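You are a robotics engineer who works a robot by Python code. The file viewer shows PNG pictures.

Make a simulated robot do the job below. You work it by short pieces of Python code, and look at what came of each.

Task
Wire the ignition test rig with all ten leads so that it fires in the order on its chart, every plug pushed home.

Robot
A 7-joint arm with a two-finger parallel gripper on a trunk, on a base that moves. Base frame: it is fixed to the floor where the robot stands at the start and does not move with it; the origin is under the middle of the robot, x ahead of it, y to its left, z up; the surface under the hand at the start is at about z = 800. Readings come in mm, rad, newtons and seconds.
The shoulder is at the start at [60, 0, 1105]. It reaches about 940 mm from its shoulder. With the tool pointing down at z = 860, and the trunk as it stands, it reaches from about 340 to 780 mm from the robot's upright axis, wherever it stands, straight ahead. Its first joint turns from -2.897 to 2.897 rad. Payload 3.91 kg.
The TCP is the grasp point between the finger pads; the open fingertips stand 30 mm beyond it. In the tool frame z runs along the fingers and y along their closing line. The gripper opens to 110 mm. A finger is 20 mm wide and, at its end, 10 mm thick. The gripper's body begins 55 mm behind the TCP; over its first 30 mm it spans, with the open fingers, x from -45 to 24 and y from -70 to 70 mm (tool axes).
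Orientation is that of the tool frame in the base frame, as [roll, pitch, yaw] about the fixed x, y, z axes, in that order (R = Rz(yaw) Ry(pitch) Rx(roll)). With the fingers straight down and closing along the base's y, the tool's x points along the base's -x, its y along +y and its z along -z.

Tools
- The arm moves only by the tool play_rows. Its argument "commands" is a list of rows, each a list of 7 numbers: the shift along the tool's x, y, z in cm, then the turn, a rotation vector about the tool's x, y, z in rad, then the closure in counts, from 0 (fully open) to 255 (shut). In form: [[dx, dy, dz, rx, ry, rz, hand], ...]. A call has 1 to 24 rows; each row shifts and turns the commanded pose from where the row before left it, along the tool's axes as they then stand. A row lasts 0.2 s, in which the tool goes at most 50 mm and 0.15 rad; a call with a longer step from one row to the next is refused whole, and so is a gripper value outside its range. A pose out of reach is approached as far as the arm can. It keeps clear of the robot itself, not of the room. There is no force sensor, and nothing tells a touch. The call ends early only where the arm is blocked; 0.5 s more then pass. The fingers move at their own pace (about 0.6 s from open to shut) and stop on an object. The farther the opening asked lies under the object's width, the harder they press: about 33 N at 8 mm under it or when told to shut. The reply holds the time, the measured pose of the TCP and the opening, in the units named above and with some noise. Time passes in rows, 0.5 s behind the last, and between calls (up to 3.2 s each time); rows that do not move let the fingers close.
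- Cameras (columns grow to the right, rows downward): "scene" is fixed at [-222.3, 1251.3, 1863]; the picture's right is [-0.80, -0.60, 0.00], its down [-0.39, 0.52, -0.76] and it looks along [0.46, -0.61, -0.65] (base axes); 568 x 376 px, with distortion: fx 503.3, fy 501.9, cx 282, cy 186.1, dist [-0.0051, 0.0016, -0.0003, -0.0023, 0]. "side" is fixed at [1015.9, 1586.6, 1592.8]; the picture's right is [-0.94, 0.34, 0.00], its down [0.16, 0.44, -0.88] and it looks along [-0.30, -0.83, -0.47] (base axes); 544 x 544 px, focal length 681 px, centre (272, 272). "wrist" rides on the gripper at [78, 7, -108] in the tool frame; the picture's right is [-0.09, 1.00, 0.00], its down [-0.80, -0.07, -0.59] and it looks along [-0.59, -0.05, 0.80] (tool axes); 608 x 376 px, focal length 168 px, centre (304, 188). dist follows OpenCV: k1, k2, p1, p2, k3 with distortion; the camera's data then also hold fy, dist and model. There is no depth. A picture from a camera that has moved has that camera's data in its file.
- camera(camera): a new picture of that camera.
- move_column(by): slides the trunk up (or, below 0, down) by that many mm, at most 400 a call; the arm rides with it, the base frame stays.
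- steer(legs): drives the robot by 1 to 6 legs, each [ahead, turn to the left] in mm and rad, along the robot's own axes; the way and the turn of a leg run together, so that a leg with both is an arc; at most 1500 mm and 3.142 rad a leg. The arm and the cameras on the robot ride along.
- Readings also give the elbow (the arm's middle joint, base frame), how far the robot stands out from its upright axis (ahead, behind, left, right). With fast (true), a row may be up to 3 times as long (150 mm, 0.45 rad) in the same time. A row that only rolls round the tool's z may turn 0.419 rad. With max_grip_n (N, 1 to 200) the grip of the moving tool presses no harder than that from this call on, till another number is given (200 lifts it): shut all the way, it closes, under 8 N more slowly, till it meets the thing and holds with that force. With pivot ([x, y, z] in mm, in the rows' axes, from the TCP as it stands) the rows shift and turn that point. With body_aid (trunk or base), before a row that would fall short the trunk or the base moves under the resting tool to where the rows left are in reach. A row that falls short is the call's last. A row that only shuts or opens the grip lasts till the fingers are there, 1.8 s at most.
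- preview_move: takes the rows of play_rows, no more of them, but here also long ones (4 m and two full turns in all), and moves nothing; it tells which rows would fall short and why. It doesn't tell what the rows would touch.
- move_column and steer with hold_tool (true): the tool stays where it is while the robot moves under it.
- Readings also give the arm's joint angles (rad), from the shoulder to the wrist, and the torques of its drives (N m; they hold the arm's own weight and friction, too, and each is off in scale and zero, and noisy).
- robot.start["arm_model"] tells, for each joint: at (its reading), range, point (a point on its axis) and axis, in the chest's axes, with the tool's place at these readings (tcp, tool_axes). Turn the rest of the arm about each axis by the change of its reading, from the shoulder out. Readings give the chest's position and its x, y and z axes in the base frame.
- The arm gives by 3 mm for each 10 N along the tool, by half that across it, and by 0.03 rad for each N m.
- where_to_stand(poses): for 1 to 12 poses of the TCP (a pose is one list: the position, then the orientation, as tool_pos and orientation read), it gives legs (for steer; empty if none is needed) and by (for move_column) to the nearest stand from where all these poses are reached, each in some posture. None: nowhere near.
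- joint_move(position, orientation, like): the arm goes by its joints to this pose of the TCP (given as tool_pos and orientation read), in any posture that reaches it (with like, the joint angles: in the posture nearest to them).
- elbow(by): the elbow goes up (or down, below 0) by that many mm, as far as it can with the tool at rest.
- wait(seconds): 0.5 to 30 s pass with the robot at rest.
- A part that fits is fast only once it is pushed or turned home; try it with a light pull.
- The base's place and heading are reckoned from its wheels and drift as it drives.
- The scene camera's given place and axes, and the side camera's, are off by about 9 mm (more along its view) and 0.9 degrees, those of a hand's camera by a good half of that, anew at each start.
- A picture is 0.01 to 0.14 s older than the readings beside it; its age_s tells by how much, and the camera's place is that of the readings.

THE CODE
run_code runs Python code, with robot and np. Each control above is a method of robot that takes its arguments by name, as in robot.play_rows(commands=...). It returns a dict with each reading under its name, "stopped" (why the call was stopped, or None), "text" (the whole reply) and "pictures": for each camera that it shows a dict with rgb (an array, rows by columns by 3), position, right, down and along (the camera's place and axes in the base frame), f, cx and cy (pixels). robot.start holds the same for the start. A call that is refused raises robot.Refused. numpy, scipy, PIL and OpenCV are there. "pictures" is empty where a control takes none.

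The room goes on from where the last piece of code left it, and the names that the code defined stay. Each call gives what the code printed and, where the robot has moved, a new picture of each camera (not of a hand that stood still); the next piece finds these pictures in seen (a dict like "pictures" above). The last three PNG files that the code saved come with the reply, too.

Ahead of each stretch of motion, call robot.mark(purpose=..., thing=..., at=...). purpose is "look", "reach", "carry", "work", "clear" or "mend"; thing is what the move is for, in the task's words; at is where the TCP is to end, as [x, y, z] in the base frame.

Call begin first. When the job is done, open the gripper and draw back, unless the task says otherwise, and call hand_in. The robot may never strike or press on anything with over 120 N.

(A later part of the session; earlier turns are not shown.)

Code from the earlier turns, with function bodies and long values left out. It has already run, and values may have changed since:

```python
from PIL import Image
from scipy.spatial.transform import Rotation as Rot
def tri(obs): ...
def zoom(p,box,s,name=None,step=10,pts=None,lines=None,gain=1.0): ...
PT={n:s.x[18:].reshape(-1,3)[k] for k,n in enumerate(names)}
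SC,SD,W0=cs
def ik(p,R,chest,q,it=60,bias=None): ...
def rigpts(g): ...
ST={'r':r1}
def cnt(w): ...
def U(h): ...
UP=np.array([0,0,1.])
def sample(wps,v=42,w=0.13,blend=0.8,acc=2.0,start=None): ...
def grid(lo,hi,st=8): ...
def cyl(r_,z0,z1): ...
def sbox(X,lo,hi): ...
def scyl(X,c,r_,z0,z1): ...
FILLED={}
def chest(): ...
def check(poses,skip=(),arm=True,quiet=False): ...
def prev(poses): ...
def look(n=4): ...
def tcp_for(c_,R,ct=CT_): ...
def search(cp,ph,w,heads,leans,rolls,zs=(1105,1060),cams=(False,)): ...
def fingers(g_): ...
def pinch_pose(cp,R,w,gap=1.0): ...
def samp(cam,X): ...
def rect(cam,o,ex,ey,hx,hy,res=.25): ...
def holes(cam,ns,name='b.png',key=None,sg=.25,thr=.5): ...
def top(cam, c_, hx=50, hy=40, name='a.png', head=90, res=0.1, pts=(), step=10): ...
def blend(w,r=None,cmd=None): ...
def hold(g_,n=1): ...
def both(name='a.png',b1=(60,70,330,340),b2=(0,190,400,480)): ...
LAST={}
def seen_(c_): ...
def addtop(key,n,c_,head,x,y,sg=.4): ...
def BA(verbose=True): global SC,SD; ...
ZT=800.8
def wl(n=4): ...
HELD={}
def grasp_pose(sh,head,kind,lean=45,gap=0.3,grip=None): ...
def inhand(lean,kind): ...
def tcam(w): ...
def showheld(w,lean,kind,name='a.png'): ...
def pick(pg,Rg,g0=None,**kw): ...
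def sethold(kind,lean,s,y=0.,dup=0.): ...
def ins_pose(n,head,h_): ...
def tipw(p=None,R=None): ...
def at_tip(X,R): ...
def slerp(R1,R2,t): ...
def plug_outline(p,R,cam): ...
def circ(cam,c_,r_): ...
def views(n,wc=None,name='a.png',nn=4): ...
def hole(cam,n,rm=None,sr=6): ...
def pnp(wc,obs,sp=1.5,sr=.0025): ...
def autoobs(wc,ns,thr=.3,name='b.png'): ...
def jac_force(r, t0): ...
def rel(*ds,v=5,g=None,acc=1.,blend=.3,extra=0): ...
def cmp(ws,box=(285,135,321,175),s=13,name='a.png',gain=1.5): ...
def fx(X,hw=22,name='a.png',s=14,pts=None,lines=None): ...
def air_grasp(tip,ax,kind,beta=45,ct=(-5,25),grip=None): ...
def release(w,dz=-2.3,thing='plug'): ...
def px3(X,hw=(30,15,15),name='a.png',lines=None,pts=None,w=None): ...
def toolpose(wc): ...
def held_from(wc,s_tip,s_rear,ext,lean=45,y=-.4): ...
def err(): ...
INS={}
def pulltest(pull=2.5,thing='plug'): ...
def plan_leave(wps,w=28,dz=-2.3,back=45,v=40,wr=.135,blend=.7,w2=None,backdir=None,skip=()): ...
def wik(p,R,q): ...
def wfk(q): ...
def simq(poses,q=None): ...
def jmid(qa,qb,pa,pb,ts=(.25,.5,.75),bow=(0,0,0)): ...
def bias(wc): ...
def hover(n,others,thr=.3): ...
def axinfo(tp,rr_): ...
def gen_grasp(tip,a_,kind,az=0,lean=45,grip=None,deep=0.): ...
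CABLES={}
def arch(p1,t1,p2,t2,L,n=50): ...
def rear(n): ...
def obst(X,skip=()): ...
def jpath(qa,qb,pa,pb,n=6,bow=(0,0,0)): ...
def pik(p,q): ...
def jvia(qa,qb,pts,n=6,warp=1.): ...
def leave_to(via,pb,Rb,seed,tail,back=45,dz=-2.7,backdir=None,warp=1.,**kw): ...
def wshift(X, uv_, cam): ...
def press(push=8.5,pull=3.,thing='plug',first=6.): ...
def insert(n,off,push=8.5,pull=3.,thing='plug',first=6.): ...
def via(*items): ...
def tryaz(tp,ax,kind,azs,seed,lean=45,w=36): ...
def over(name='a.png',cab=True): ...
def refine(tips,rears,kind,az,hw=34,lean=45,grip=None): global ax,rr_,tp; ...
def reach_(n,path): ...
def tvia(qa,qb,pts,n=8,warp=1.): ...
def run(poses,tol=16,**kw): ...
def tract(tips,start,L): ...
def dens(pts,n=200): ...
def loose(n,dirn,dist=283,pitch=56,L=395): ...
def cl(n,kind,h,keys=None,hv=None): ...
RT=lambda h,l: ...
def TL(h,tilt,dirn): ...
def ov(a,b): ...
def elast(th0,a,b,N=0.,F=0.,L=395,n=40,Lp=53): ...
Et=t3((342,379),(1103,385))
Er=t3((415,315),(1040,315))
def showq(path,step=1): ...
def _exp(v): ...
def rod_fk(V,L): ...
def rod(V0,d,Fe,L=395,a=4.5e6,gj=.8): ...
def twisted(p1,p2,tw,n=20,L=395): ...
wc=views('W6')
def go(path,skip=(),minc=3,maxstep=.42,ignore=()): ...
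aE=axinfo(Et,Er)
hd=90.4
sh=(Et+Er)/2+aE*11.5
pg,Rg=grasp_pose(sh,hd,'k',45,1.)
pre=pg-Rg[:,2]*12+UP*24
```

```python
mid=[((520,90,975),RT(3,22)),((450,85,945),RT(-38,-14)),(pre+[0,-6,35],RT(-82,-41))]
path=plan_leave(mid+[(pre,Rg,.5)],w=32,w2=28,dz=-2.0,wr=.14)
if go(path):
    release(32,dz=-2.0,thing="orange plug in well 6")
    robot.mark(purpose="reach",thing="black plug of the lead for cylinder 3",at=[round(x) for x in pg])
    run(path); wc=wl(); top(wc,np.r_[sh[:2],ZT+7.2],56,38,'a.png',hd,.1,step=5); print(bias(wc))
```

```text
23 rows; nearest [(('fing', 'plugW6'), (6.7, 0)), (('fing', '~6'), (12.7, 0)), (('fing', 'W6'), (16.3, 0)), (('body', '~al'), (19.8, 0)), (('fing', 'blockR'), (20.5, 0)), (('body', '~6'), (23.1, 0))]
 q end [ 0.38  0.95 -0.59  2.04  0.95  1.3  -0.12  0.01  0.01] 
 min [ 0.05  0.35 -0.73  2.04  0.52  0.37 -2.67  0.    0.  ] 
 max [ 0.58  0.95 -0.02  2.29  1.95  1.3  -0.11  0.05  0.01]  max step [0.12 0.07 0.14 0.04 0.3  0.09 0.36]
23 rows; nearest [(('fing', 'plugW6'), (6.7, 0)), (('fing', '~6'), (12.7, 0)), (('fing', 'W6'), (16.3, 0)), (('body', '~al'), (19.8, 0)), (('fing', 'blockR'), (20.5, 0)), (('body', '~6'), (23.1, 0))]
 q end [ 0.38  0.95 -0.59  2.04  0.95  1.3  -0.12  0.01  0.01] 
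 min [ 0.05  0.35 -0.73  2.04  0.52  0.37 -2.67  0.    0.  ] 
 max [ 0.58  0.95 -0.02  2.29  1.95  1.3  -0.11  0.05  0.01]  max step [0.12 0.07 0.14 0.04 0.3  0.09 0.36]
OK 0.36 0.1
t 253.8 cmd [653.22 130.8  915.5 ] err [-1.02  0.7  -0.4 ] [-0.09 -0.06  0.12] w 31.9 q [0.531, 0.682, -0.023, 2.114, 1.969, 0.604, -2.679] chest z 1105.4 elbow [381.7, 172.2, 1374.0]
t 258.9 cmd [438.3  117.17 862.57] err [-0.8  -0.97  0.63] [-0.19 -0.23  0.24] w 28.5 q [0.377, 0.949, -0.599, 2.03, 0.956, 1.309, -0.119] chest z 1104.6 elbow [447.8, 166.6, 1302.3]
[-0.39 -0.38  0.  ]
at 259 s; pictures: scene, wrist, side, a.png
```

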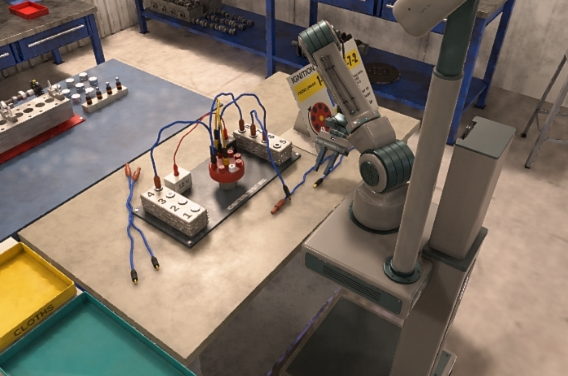

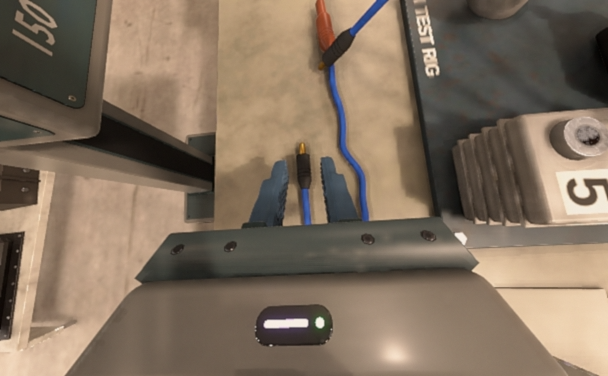

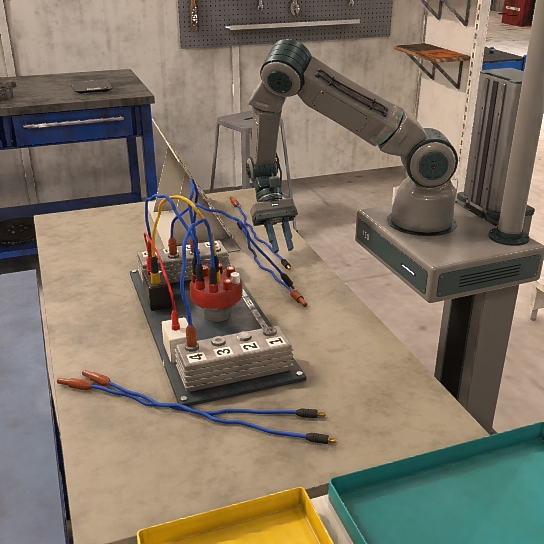

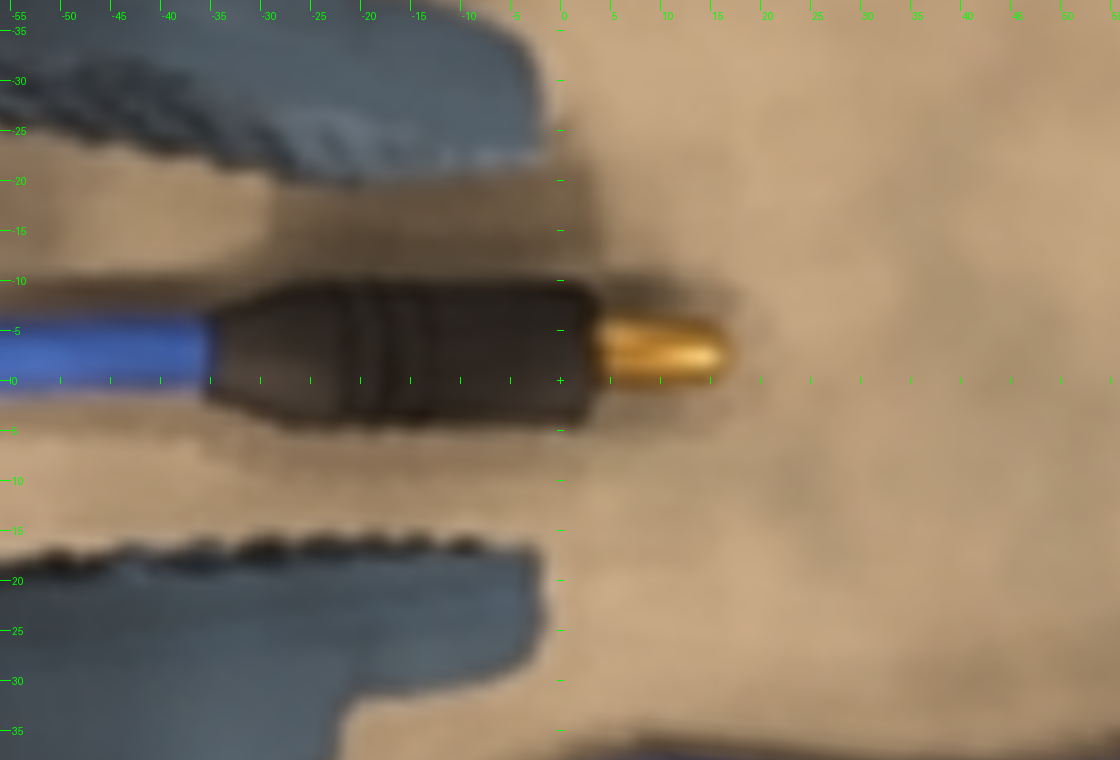

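```python
sh2=sh[:2]+U(hd)[:2]*2.2+U(hd-90)[:2]*(-2.4)
pg,Rg=grasp_pose(sh2,hd,'k',45,0.); pg=pg-bias(wc); print(pg)
robot.mark(purpose="reach",thing="black plug of the lead for cylinder 3",at=[round(x) for x in pg])
pick(pg,Rg); w=wl(); showheld(w,45,'k'); print(toolpose(w)[0]-ST['P'])
```

```text
[436.22 128.21 829.08]
[(('fing', 'table'), (0.0, 4)), (('body', 'table'), (35.4, 6)), (('body', 'chart'), (55.9, 6))]
t 260.8 cmd [436.22 128.21 829.08] err [-1.72 -0.71 -0.68] [-0.08 -0.27  0.15] w 13.9 q [0.382, 1.025, -0.567, 2.033, 1.021, 1.265, -0.173] chest z 1104.7 elbow [460.9, 163.5, 1273.5]
torque change [-0.66  0.29  0.11  1.03 -0.04 -0.14  0.  ]
[-1.28 -0.42 -0.96]
at 261 s; pictures: scene, wrist, side, a.png
```

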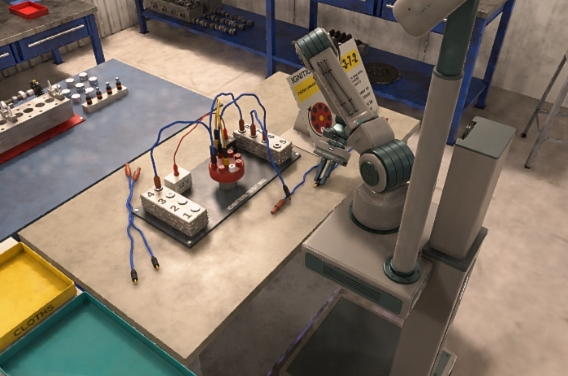

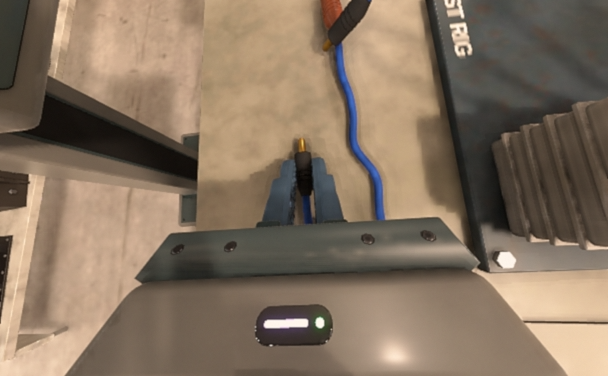

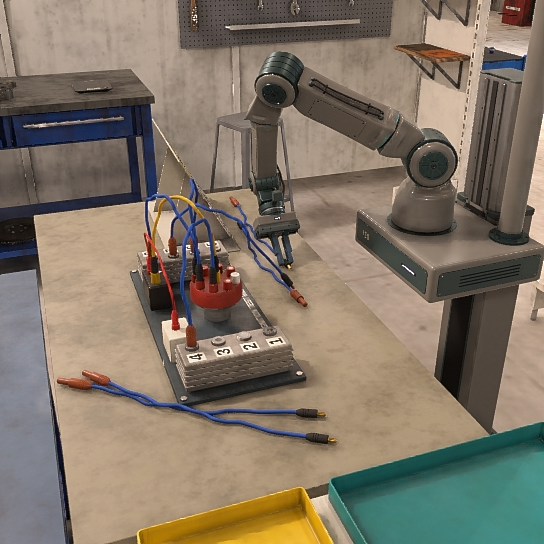

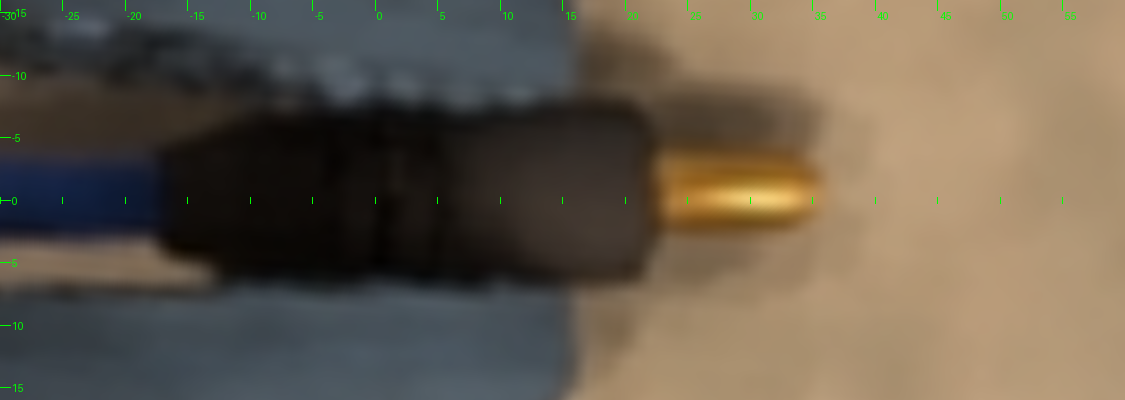

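```python
sethold('k',45,35.5,-.5); X0=ST['P']+ST['R']@HELD['tip']; Rs_=ST['R']
p5,R5=ins_pose('T5',-3,9); T5=PT['T5']
for h in (-8,-3,2):
    p,R=ins_pose('T5',h,-15); print(h,[(k[0][0]+':'+k[1],v[0]) for k,v in check([(p,R,cnt(21))],skip=('T5',),arm=False,quiet=True)[:5]])
path=sample(via((X0+[0,12,42],RT(-88,-38)),((462,285,915),RT(-72,-10)),((490,385,932),RT(-58,18)),((520,450,935),RT(-45,34)),((580,400,948),RT(-24,43)),((635,318,952),RT(-7,45)),(T5+[-18,0,34],R5,.7),(T5+UP*20,R5,.5),(T5+UP*9,R5,.35)),v=44,w=.14,blend=.7)
ok=go(path,skip=('T5',)); showq(path,3); T=np.array([p+R@HELD['tip'] for p,R,_ in path]); print(tract(dens(T)[:,:2],(437,-354),340)[-1])
```

```text
-8 [('f:plugTC', 2.4), ('f:plugT4', 5.6), ('f:~yel', 6.2), ('b:~yel', 9.5), ('f:TC', 9.7)]
-3 [('f:plugTC', 4.0), ('f:plugT4', 7.2), ('f:~yel', 8.1), ('f:TC', 9.8), ('b:~yel', 12.7)]
2 [('f:plugTC', 5.4), ('f:plugT4', 8.9), ('f:~yel', 9.2), ('f:TC', 10.0), ('b:~yel', 15.9)]
22 rows; nearest [(('fing', 'table'), (9.5, 0)), (('fing', 'plugT4'), (10.7, 21)), (('fing', '~yel'), (10.7, 19)), (('fing', 'plugTC'), (10.8, 21)), (('fing', '~6'), (13.5, 21)), (('body', '~yel'), (16.8, 21))]
 q end [-0.6   0.59 -0.71  2.28 -0.5  -0.47  0.76  0.03  0.  ] 
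 min [-1.63  0.38 -1.21  2.07 -0.51 -0.47 -0.16  0.    0.  ] 
 max [ 0.35  0.99 -0.58  2.44  1.02  1.24  1.13  0.07  0.02]  max step [0.27 0.13 0.14 0.09 0.19 0.18 0.2 ]
OK 0.27 0.1
[437. 132. 839.] z [-0.01  0.69 -0.73] [ 0.35  0.99 -0.58  2.07  1.02  1.24 -0.16] 0.0
[453. 196. 915.] z [-0.05  0.42 -0.9 ] [-0.05  0.64 -0.72  2.3   0.95  0.96 -0.  ] 0.0
[476. 284. 965.] z [-0.02  0.07 -1.  ] [-0.68  0.39 -0.9   2.39  0.67  0.63  0.48] 0.0
[492. 378. 984.] z [ 0.16 -0.24 -0.96] [-1.35  0.5  -1.15  2.37  0.36  0.49  1.01] 0.0
[519. 446. 989.] z [ 0.42 -0.38 -0.82] [-1.63  0.73 -1.21  2.3   0.26  0.38  1.12] 0.0
[573. 389. 999.] z [ 0.64 -0.24 -0.73] [-1.39  0.61 -1.14  2.42  0.05 -0.11  0.84] 0.0
[641. 305. 995.] z [ 0.7  -0.05 -0.71] [-0.7   0.49 -0.78  2.36 -0.45 -0.41  0.72] 0.0
[666. 298. 971.] z [ 0.71 -0.04 -0.71] [-0.6   0.59 -0.71  2.28 -0.5  -0.47  0.76] 0.0
[457.92 104.73]
at 261 s; pictures: none, as the robot has not moved
```

```python
robot.mark(purpose="carry",thing="black plug of lead 3 to the 6th tower",at=[round(x) for x in p5])
if ok:
    run(path+path[-1:]); off=hover('T5',['T6','T7','T0']); over('c.png')
```

```text
t 265.5 cmd [666.02 297.59 970.85] err [-1.12  0.81 -1.65] [-0.15 -0.08 -0.1 ] w 13.8 q [-0.597, 0.597, -0.712, 2.283, -0.496, -0.478, 0.757] chest z 1105.1 elbow [354.1, 419.4, 1404.4]
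tip est [-0.93  0.27  8.03]
pnp shift [-0.37 -0.23 -0.57 -0.01  0.01 -0.  ] sd [1.14 0.6  0.97] res {'T0': (-0.0, -0.0)}
tip off [-1.31  0.03  7.43] axis tilt [ 0.09 -0.07]
at 268 s; pictures: scene, wrist, side, a.png, b.png, c.png
```

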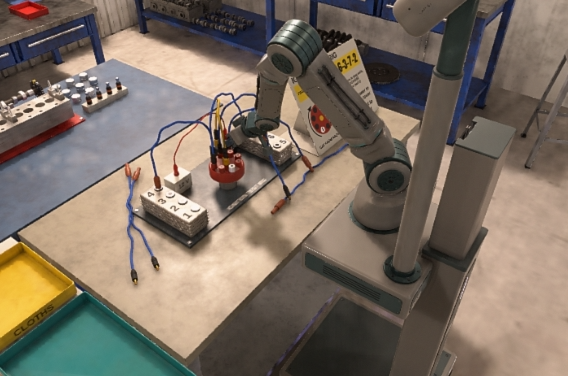

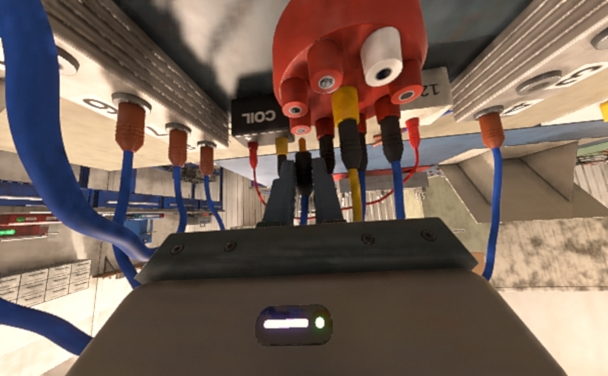

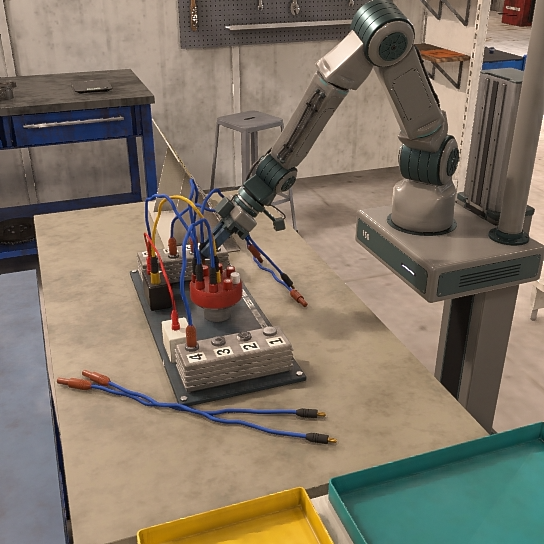

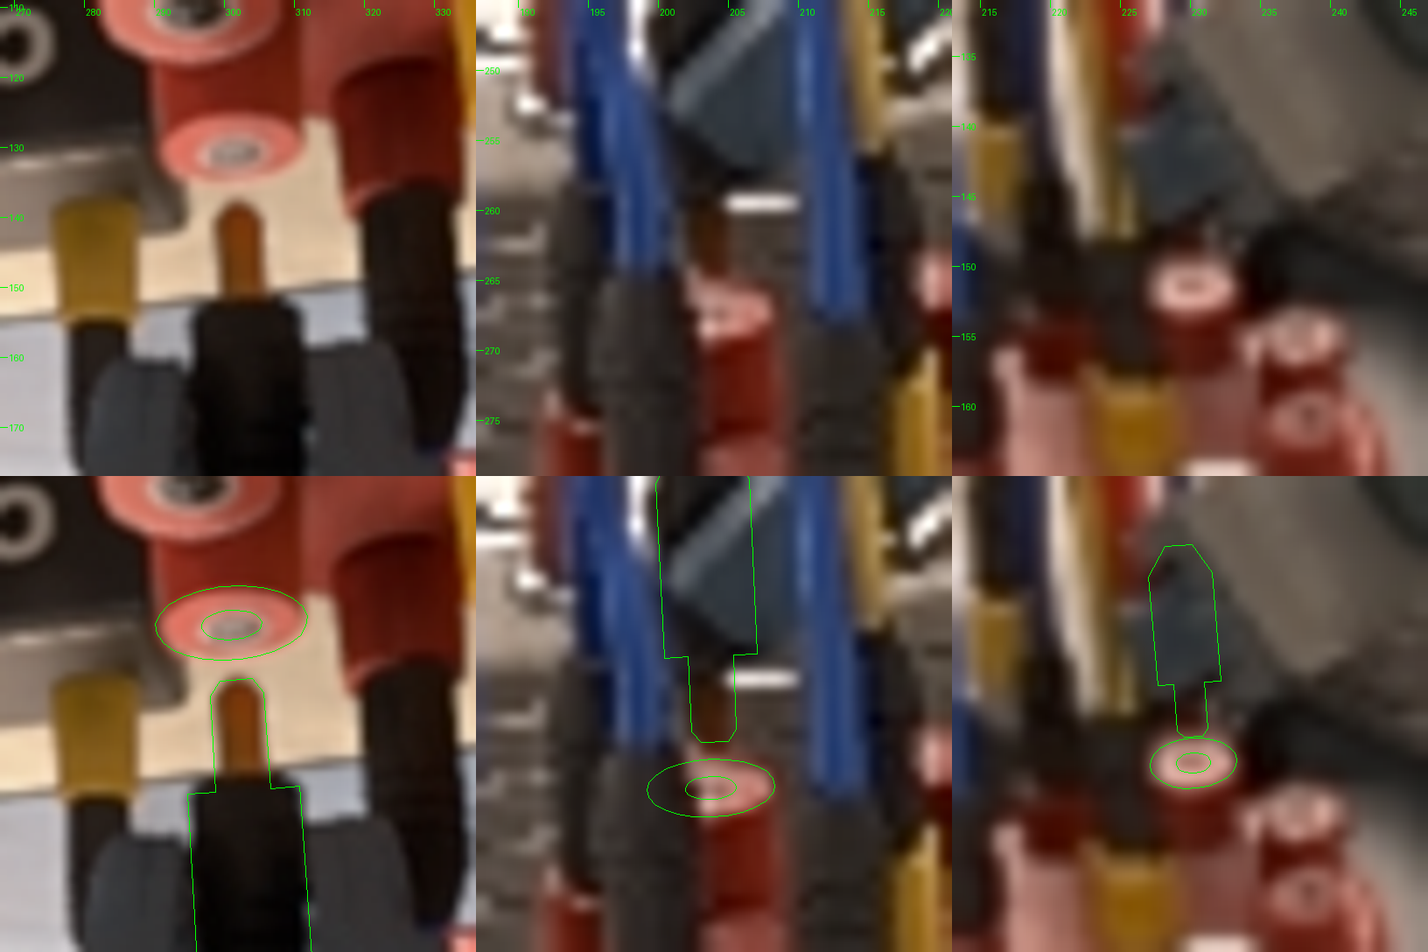

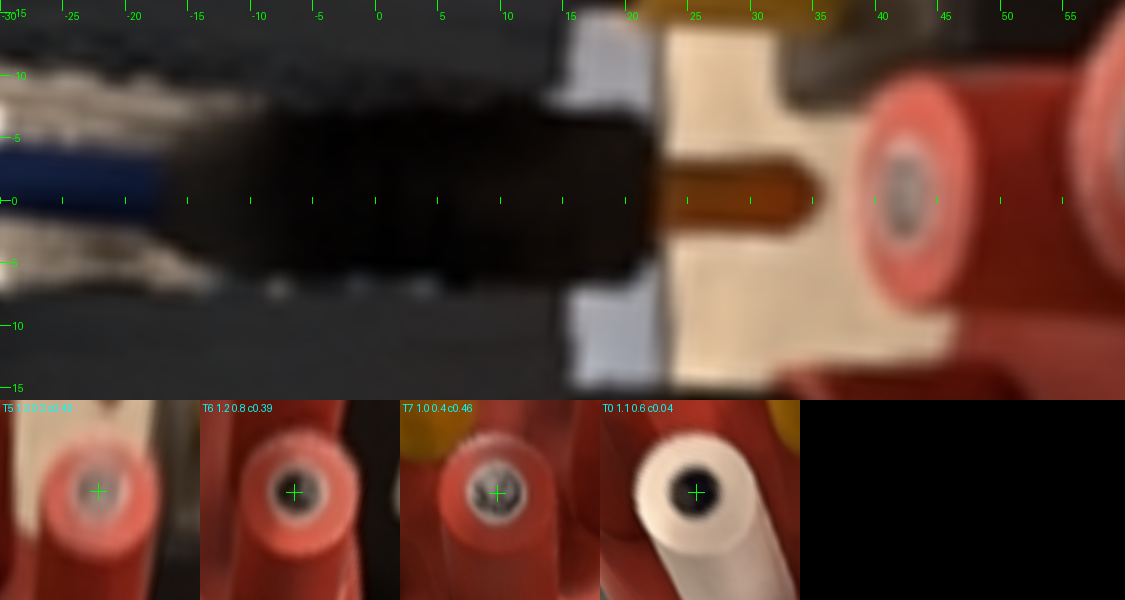

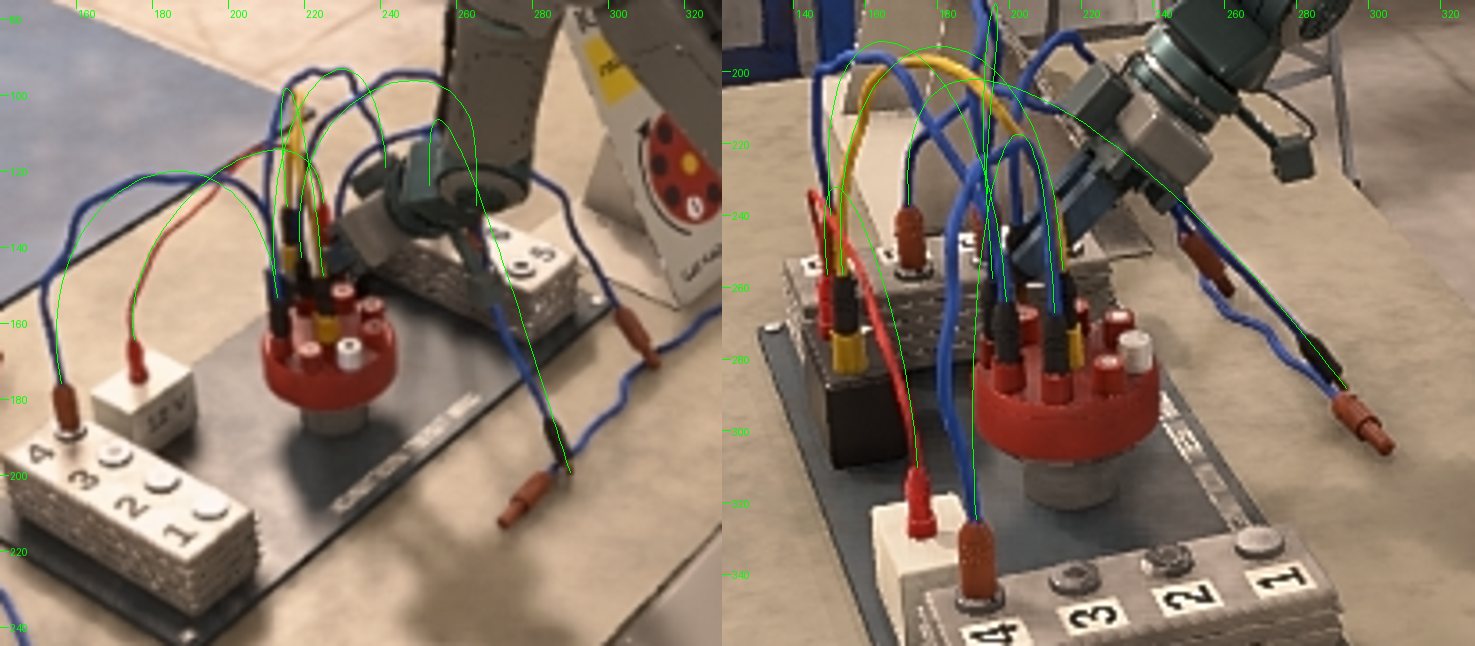

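```python
insert('T5',[-.9,.15,7.5],push=9,pull=2.5,thing="black plug in the 6th tower")
```

```text
t 269.0 cmd [666.92 297.44 957.35] err [-1.22 -0.24  0.45] [-0.24 -0.19  0.05] w 13.8 q [-0.595, 0.634, -0.707, 2.281, -0.469, -0.51, 0.75] chest z 1105.7 elbow [362.7, 423.2, 1396.1]
entered: err change [-0.1  -1.05  2.1 ] force [ 0.33 -0.91  1.56]
t 270.7 cmd [669.17 297.32 939.35] err [-4.17  0.18  7.35] [-0.15 -0.94 -0.23] w 13.8 q [-0.592, 0.679, -0.703, 2.283, -0.433, -0.557, 0.74] chest z 1103.5 elbow [373.1, 432.1, 1383.9]
pressed: give 9.3 force [-1.02 -1.2  16.  ]
t 272.2 cmd [666.92 297.44 951.15] err [-2.22  0.66 -2.65] [-0.21  0.38 -0.12] w 13.8 q [-0.581, 0.656, -0.691, 2.278, -0.463, -0.518, 0.747] chest z 1104.9 elbow [369.5, 424.0, 1388.1]
pull: hand rose 1.8 give -0.7 force [  1.35  -1.18 -12.26]
at 272 s; pictures: scene, wrist, side, a.png
```

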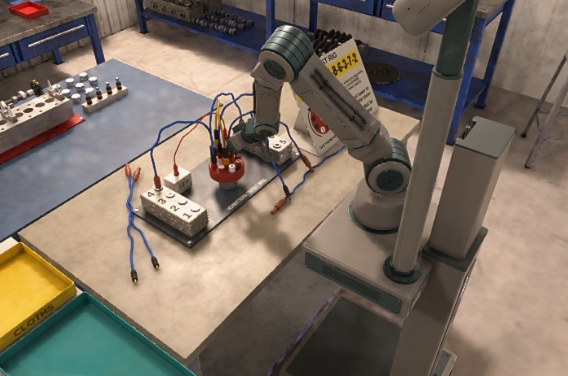

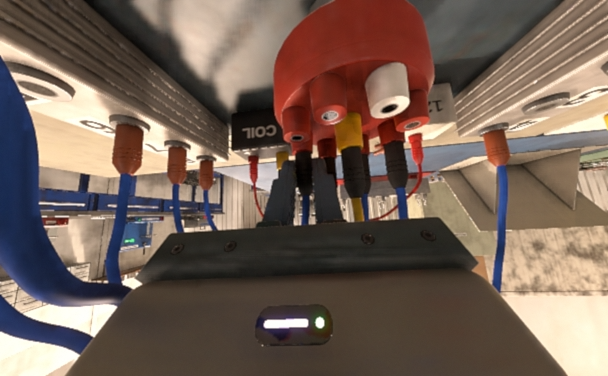

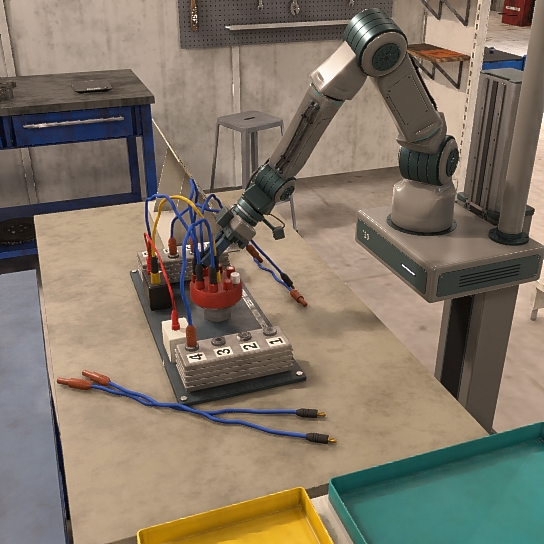

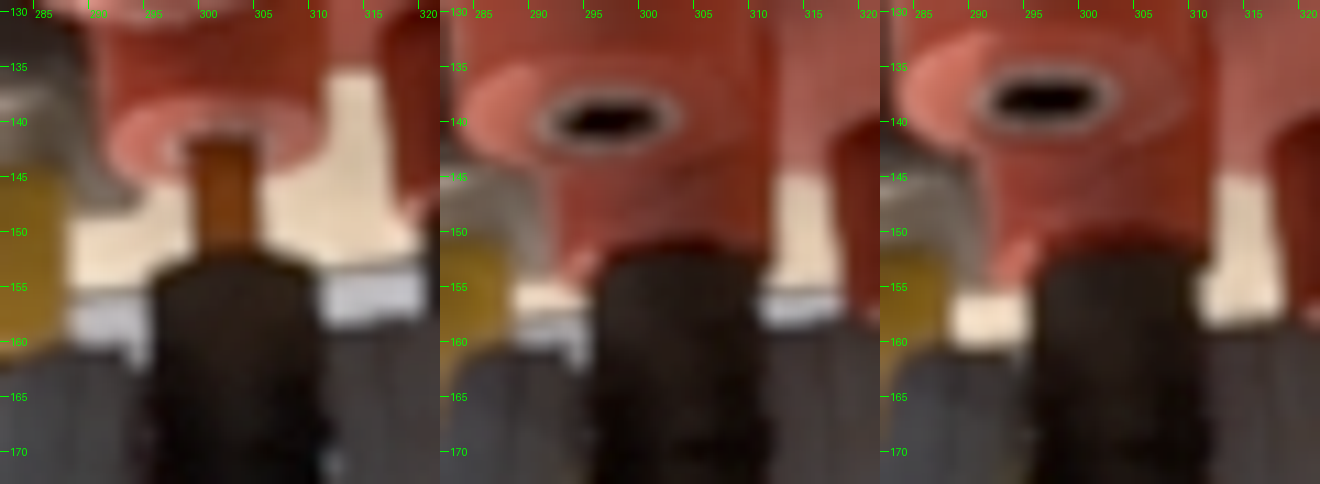

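```python
FILLED['T5']=(7.2,38)
X,e_=tri([(SC,(307.5,163.5)),(SD,(255,253))]); print(X); t3=fx(X,hw=18,s=18); over('b.png')
```

```text
[508.37 111.2  833.19]
at 272 s; pictures: a.png, b.png
```

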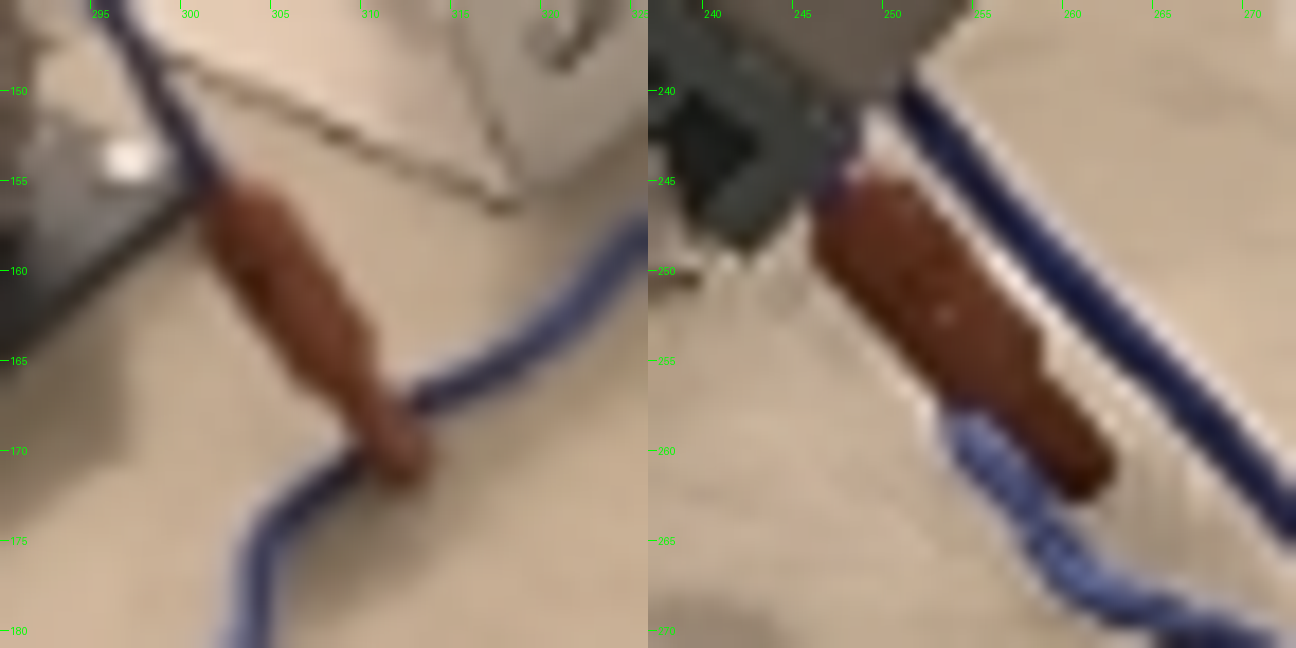

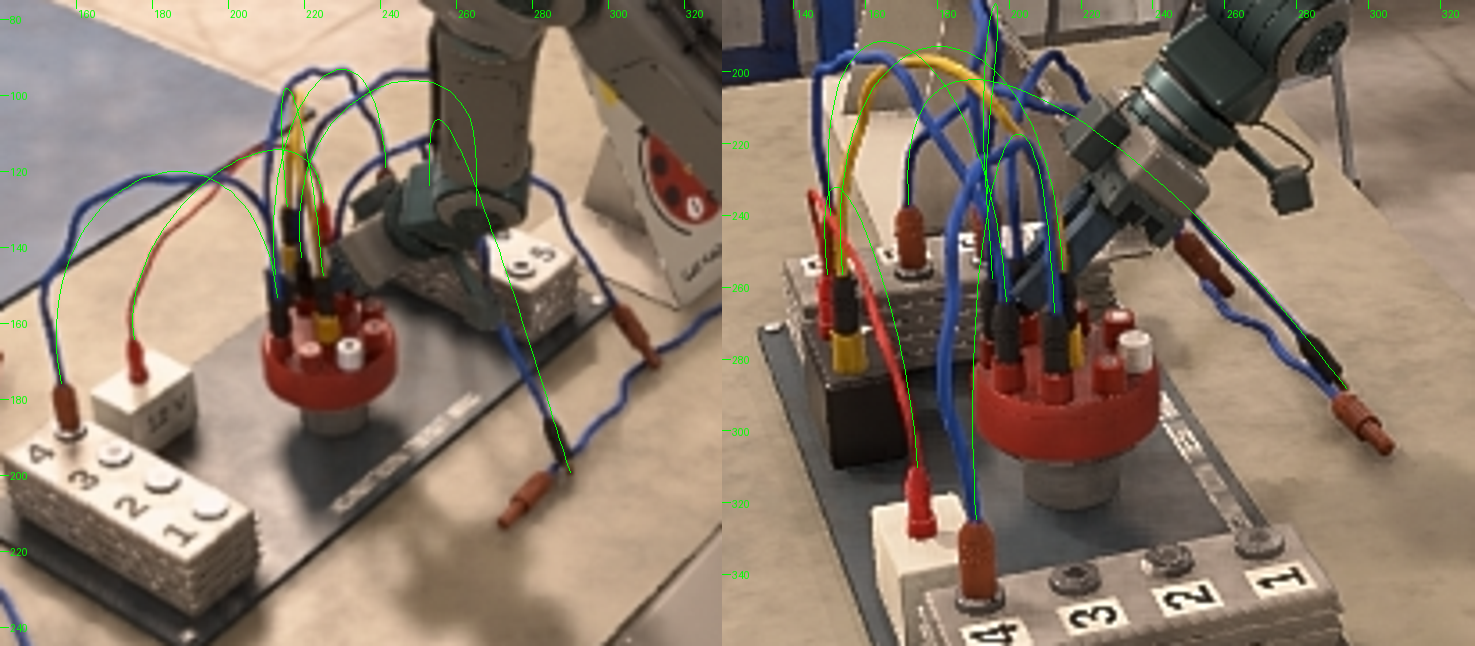

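```python
tp=t3((412,476),(1095,487)); rr_=t3((222,182),(838,190)); ax=axinfo(tp,rr_)
CABLES['loose']=arch(rear('T5'),UP,rr_,-ax,395); over('a.png')
tryaz(tp,ax,'o',[-30,-15,0,15,30],[0,.5,-.5,2.3,-.5,-.2,0])
for h in (-60,-45,-30): print('W3',h,cl('W3','o',h))
sethold('k',45,35.5,-.5)
```

```text
[488.83 105.37 802.67] 0.3
[529.13 113.47 859.44] 0.2
len 70.1 head -168.6 pitch 54.1
-30 z [ 0.15 -0.33 -0.93] wrist [ 480.  187. 1056.] 356.0 [-0.08  0.68 -0.49  2.34 -0.2  -0.06  0.16] 0.0 [('fing-table', 25.6), ('body-~al', 36.1), ('fing-plate', 42.4), ('body-blockR', 60.1)]
-15 z [ 0.17 -0.15 -0.97] wrist [ 475.  146. 1065.] 365.0 [ 0.37  0.6  -0.11  2.31 -0.6   0.01  0.17] 0.0 [('fing-table', 29.8), ('fing-plate', 48.9), ('body-~al', 54.5), ('fing-chart', 59.5)]
0 z [ 0.15  0.03 -0.99] wrist [ 479.  103. 1069.] 388.0 [ 0.97  0.68  0.47  2.24 -0.82  0.24  0.02] 0.1 [('fing-table', 34.2), ('fing-plate', 46.6), ('body-chart', 49.7), ('fing-chart', 57.6)]
15 z [ 0.1   0.21 -0.97] wrist [ 492.   63. 1065.] 421.0 [ 1.32  0.89  0.85  2.13 -0.84  0.54 -0.28] 0.0 [('fing-table', 29.8), ('body-chart', 33.6), ('fing-plate', 40.3), ('fing-chart', 52.3)]
30 z [ 0.01  0.36 -0.93] wrist [ 512.   26. 1056.] 460.0 [ 1.43  1.09  1.01  2.   -0.79  0.82 -0.57] 0.0 [('body-chart', 20.6), ('fing-table', 25.6), ('fing-plate', 35.4), ('fing-chart', 43.4)]
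W3 -60 [('f:blockL', 13.8), ('f:W2', 16.1), ('f:plugW4', 16.4)]
W3 -45 [('f:blockL', 13.8), ('f:W2', 19.7), ('f:plugW4', 20.6)]
W3 -30 [('f:blockL', 13.8), ('f:W2', 24.2), ('f:plugW4', 26.9)]
at 272 s; pictures: a.png
```

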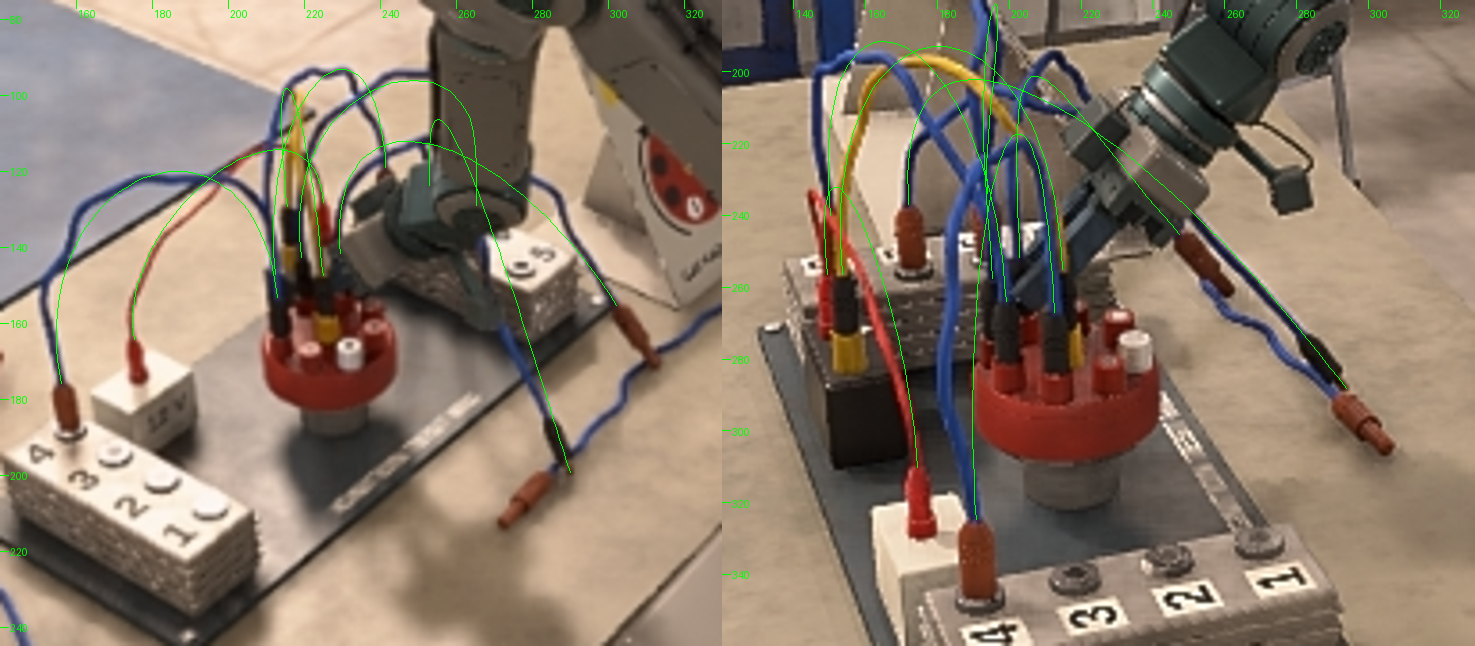

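```python
AZ=-12; pg,Rg=gen_grasp(tp,ax,'o',AZ); pre=pg-Rg[:,2]*34; print(pg,pre)
pb=pre-Rg[:,2]*25+[-18,8,0]; Rs_=ST['R']
path=plan_leave([((560,270,1020),slerp(Rs_,Rg,.35)),((495,190,995),slerp(Rs_,Rg,.85)),(pb,Rg),(pre,Rg,.5)],w=21,w2=38,dz=-3.5,back=58)
showq(path,2)
```

```text
[510.11 113.74 865.92] [504.28 117.66 899.19]
13 rows; nearest [(('fing', 'plugT5'), (2.9, 0)), (('fing', 'plugTC'), (4.1, 0)), (('fing', '~yel'), (8.1, 0)), (('fing', '~loose'), (8.1, 0)), (('fing', 'plugT4'), (10.7, 0)), (('fing', 'TC'), (10.8, 0))]
 q end [ 0.78  0.52  0.33  2.33 -1.06  0.21  0.51  0.03  0.02] 
 min [-0.65  0.16 -0.75  2.29 -1.06 -0.52  0.34  0.    0.  ] 
 max [ 0.98  0.64  0.7   2.46 -0.46  0.27  0.81  0.06  0.03]  max step [0.99 0.14 0.98 0.05 0.24 0.22 0.35]
[662. 298. 953.] z [ 0.71 -0.04 -0.71] [-0.58  0.64 -0.7   2.29 -0.46 -0.52  0.74] 0.1
[629. 297. 989.] z [ 0.69 -0.04 -0.72] [-0.65  0.48 -0.75  2.38 -0.5  -0.44  0.7 ] 0.0
[ 569.  270. 1013.] z [ 0.56 -0.06 -0.83] [-0.47  0.22 -0.61  2.45 -0.82 -0.13  0.81] 0.0
[ 517.  216. 1002.] z [ 0.36 -0.09 -0.93] [ 0.9   0.19  0.7   2.46 -0.7   0.2   0.44] 0.0
[489. 161. 961.] z [ 0.22 -0.11 -0.97] [ 0.94  0.32  0.59  2.44 -0.82  0.27  0.38] 0.0
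[492. 125. 914.] z [ 0.17 -0.12 -0.98] [ 0.82  0.47  0.38  2.37 -1.02  0.23  0.48] 0.0
[504. 118. 899.] z [ 0.17 -0.12 -0.98] [ 0.78  0.52  0.33  2.33 -1.06  0.21  0.51] 0.0
at 272 s; pictures: none, as the robot has not moved
```

```python
def jsim(path,q=None):
    c_,cR=chest(); q=np.array(ST['r']['joint angles']) if q is None else np.array(q,float); Q=[q]; me=0
    for p,R,_ in path:
        q,e1,e2=ik(cR.T@(p-c_),cR.T@R,np.zeros(3),q); Q.append(q); me=max(me,e1)
    return np.array(Q),me
def lv(wps,w=28,dz=-2.3,back=45,v=40,wr=.135,blend=.7,w2=None):
    p0=ST['P']+[0,0,dz]; R0_=ST['R'].copy(); g_=cnt(w); G0=ST['g']; ST['g']=g_
    W=[(p0-R0_[:,2]*back+[0,0,8],R0_,g_,.7)]+[(x[0],x[1],cnt(w2 or w))+tuple(x[2:]) for x in wps]
    path=sample(W,v=v,w=wr,blend=blend,start=(p0,R0_)); ST['G']=None; ST['g']=G0; return path
res=[]
for AZ in (-30,-20,-10):
  pg,Rg=gen_grasp(tp,ax,'o',AZ); pre=pg-Rg[:,2]*34; pb=pre-Rg[:,2]*25+[-14,8,0]
  for f1,f2 in ((0,.3),(.1,.5),(.3,.8),(.6,1.),(.8,1.2)):
    for x1,x2,z1 in ((560,495,1020),(580,515,1000)):
      sl=lambda f: Rot.from_rotvec(Rot.from_matrix(Rg@Rs_.T).as_rotvec()*f).as_matrix()@Rs_
      path=lv([((x1,275,z1),sl(f1)),((x2,195,z1-25),sl(f2)),(pb,Rg),(pre,Rg,.5)],w=21,w2=38,dz=-3.5,back=58)
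      Q,me=jsim(path); res.append((np.abs(np.diff(Q,axis=0)).max().round(2),np.abs(np.diff(Q,axis=0)).sum().round(1),AZ,f1,f2,x1,round(me,1),Q[-1].round(2).tolist(),len(path)))
for r in sorted(res)[:10]: print(r)
```

```text
(np.float64(0.11), np.float64(3.3), -30, 0.1, 0.5, 580, np.float64(0.1), [-0.13, 0.58, -0.52, 2.37, -0.81, 0.02, 0.76], 13)
(np.float64(0.13), np.float64(3.6), -30, 0, 0.3, 580, np.float64(14.6), [-0.13, 0.58, -0.52, 2.37, -0.87, 0.02, 0.82], 14)
(np.float64(0.14), np.float64(3.0), -30, 0.3, 0.8, 580, np.float64(0.0), [-0.14, 0.58, -0.52, 2.37, -0.67, 0.01, 0.62], 13)
(np.float64(0.14), np.float64(4.2), -30, 0, 0.3, 560, np.float64(38.3), [-0.13, 0.58, -0.52, 2.37, -0.86, 0.02, 0.81], 14)
(np.float64(0.16), np.float64(3.8), -30, 0.3, 0.8, 560, np.float64(0.1), [-0.14, 0.58, -0.53, 2.37, -0.5, 0.01, 0.46], 13)
(np.float64(0.16), np.float64(4.0), -30, 0.1, 0.5, 560, np.float64(9.6), [-0.13, 0.58, -0.52, 2.37, -0.76, 0.01, 0.71], 13)
(np.float64(0.19), np.float64(3.6), -30, 0.6, 1.0, 580, np.float64(0.1), [-0.14, 0.58, -0.53, 2.37, -0.61, 0.01, 0.57], 14)
(np.float64(0.21), np.float64(3.7), -30, 0.6, 1.0, 560, np.float64(0.1), [-0.14, 0.58, -0.53, 2.37, -0.48, 0.01, 0.44], 14)
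(np.float64(0.21), np.float64(4.3), -30, 0.8, 1.2, 580, np.float64(0.1), [-0.14, 0.58, -0.53, 2.37, -0.63, 0.01, 0.58], 15)
(np.float64(0.22), np.float64(4.3), -30, 0.8, 1.2, 560, np.float64(0.1), [-0.14, 0.58, -0.53, 2.37, -0.53, 0.01, 0.48], 15)
at 272 s; pictures: none, as the robot has not moved
```

```python
AZ=-30; pg,Rg=gen_grasp(tp,ax,'o',AZ); pre=pg-Rg[:,2]*34; pb=pre-Rg[:,2]*25+[-14,8,0]
path=lv([((572,277,1015),slerp(Rs_,Rg,.3)),((505,195,985),slerp(Rs_,Rg,.8)),(pb,Rg),(pre,Rg,.5)],w=21,w2=38,dz=-3.5,back=58)
print(check(path[2:],arm=False,quiet=True)[:5])
if go(path,minc=2):
    release(21,dz=-3.5,thing="black plug in the 6th tower"); LAST['rel']=wl()
    robot.mark(purpose="reach",thing="orange plug of lead 3",at=[round(x) for x in pg])
    run(path); t3=px3((tp+rr_)/2,hw=(40,20,18),pts=[tp,rr_]); zoom(LAST['rel'],(280,125,325,175),12,'b.png',gain=1.6)
```

```text
[(('fing', '~yel'), (18.0, 0)), (('fing', 'plugTC'), (19.4, 0)), (('fing', '~loose'), (21.1, 10)), (('fing', '~al'), (26.8, 3)), (('fing', 'plugT5'), (30.9, 0))]
13 rows; nearest [(('fing', 'plugT5'), (2.9, 0)), (('fing', 'plugTC'), (4.1, 0)), (('fing', '~yel'), (8.2, 0)), (('fing', '~loose'), (8.2, 0)), (('fing', 'plugT4'), (10.5, 0)), (('fing', 'TC'), (10.7, 0))]
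 q end [-0.14  0.58 -0.53  2.37 -0.6   0.01  0.55  0.05  0.01] 
 min [-0.72  0.24 -0.82  2.29 -0.62 -0.52  0.55  0.    0.  ] 
 max [-0.14  0.64 -0.53  2.47 -0.46  0.13  0.74  0.05  0.01]  max step [0.14 0.1  0.1  0.05 0.05 0.17 0.05]
OK 0.17 0.1
t 273.2 cmd [666.92 297.44 947.65] err [-1.22  0.86 -0.95] [-0.19 -0.14 -0.09] w 20.8 q [-0.585, 0.663, -0.695, 2.281, -0.447, -0.536, 0.74] chest z 1105.4 elbow [371.5, 427.3, 1386.7]
t 276.4 cmd [505.64 130.85 896.34] err [-0.74 -0.85 -1.54] [-0.06 -0.09 -0.04] w 38.2 q [-0.143, 0.586, -0.532, 2.377, -0.531, 0.007, 0.485] chest z 1105.4 elbow [384.3, 321.2, 1401.6]
at 276 s; pictures: scene, wrist, side, a.png, b.png
```

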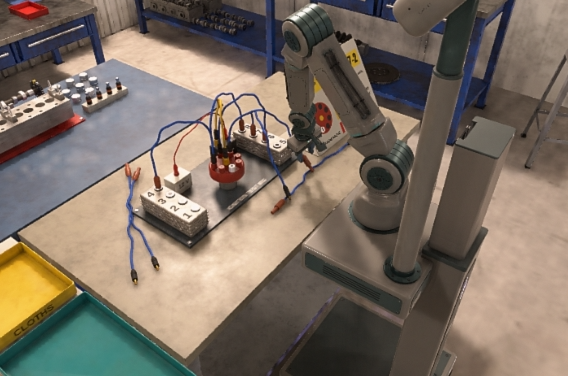

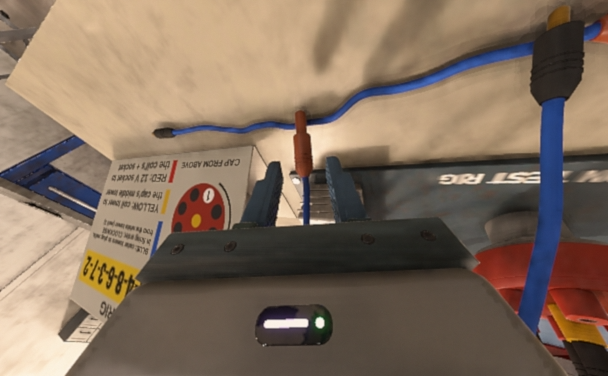

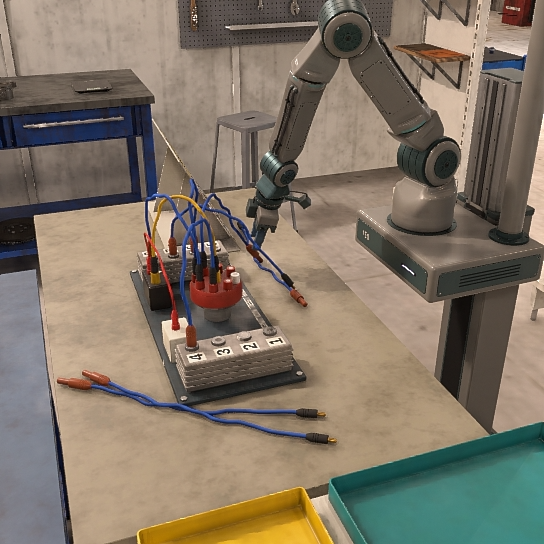

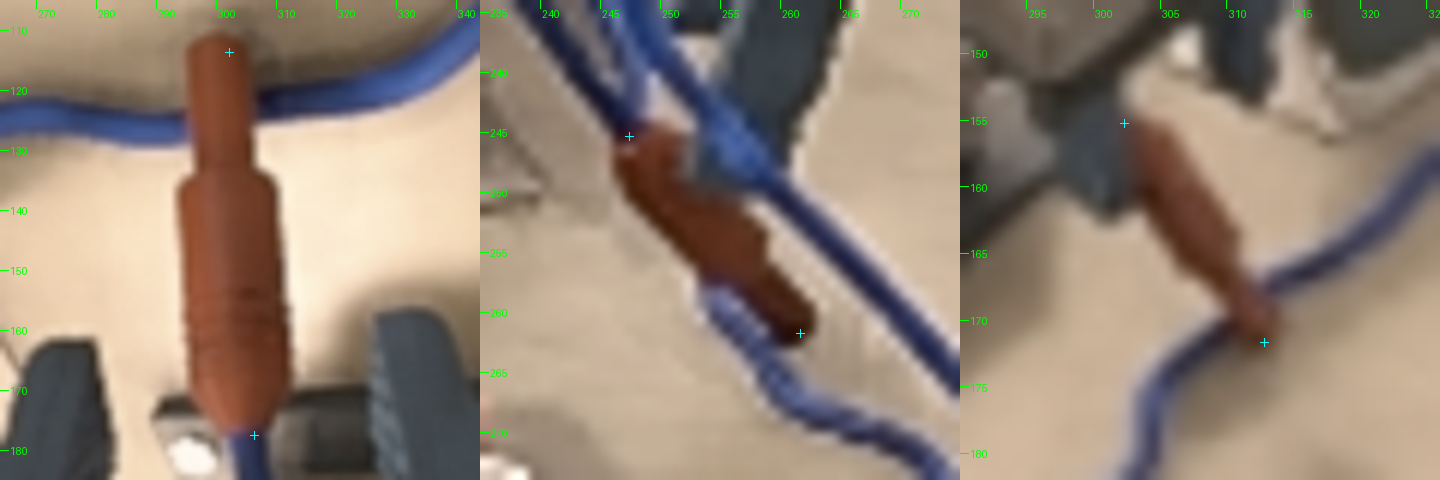

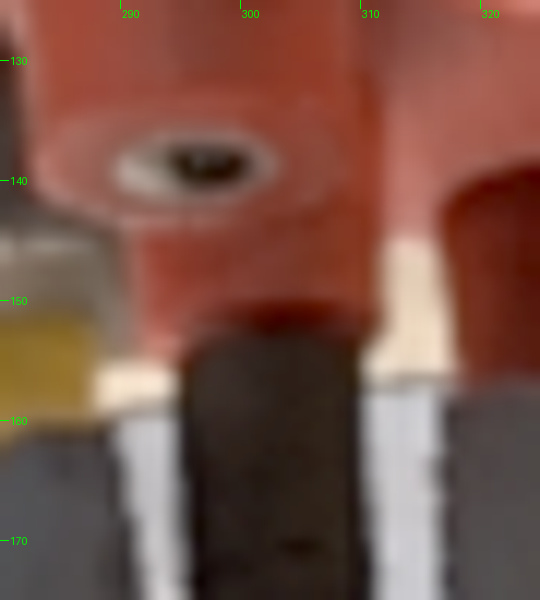

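```python
ims=[zoom(LAST[k],(286,132,318,172),14,gain=2.0,step=2) for k in ('press','pull','rel')]
im=Image.new('RGB',(sum(i.width for i in ims),ims[0].height)); [im.paste(I,(i*ims[0].width,0)) for i,I in enumerate(ims)]; im.save('b.png')
for k in ('press','pull','rel'):
    a=LAST[k]['rgb'].astype(float); c=300 if k=='rel' else 301
    print(k,'R',a[146:157,c:c+5,0].mean(1).round(),'G',a[146:157,c:c+5,1].mean(1).round())
```

```text
press R [72. 74. 75. 71. 51. 27. 20. 17. 16. 16. 16.] G [25. 26. 27. 27. 15.  3.  7. 10. 10. 10. 10.]
pull R [81. 81. 79. 65. 49. 33. 23. 19. 17. 17. 17.] G [26. 26. 25. 15.  8.  5.  8. 10. 11. 11. 11.]
rel R [79. 79. 79. 74. 50. 33. 23. 20. 18. 17. 17.] G [24. 24. 24. 22.  7.  2.  4.  8. 10. 11. 11.]
at 276 s; pictures: b.png
```

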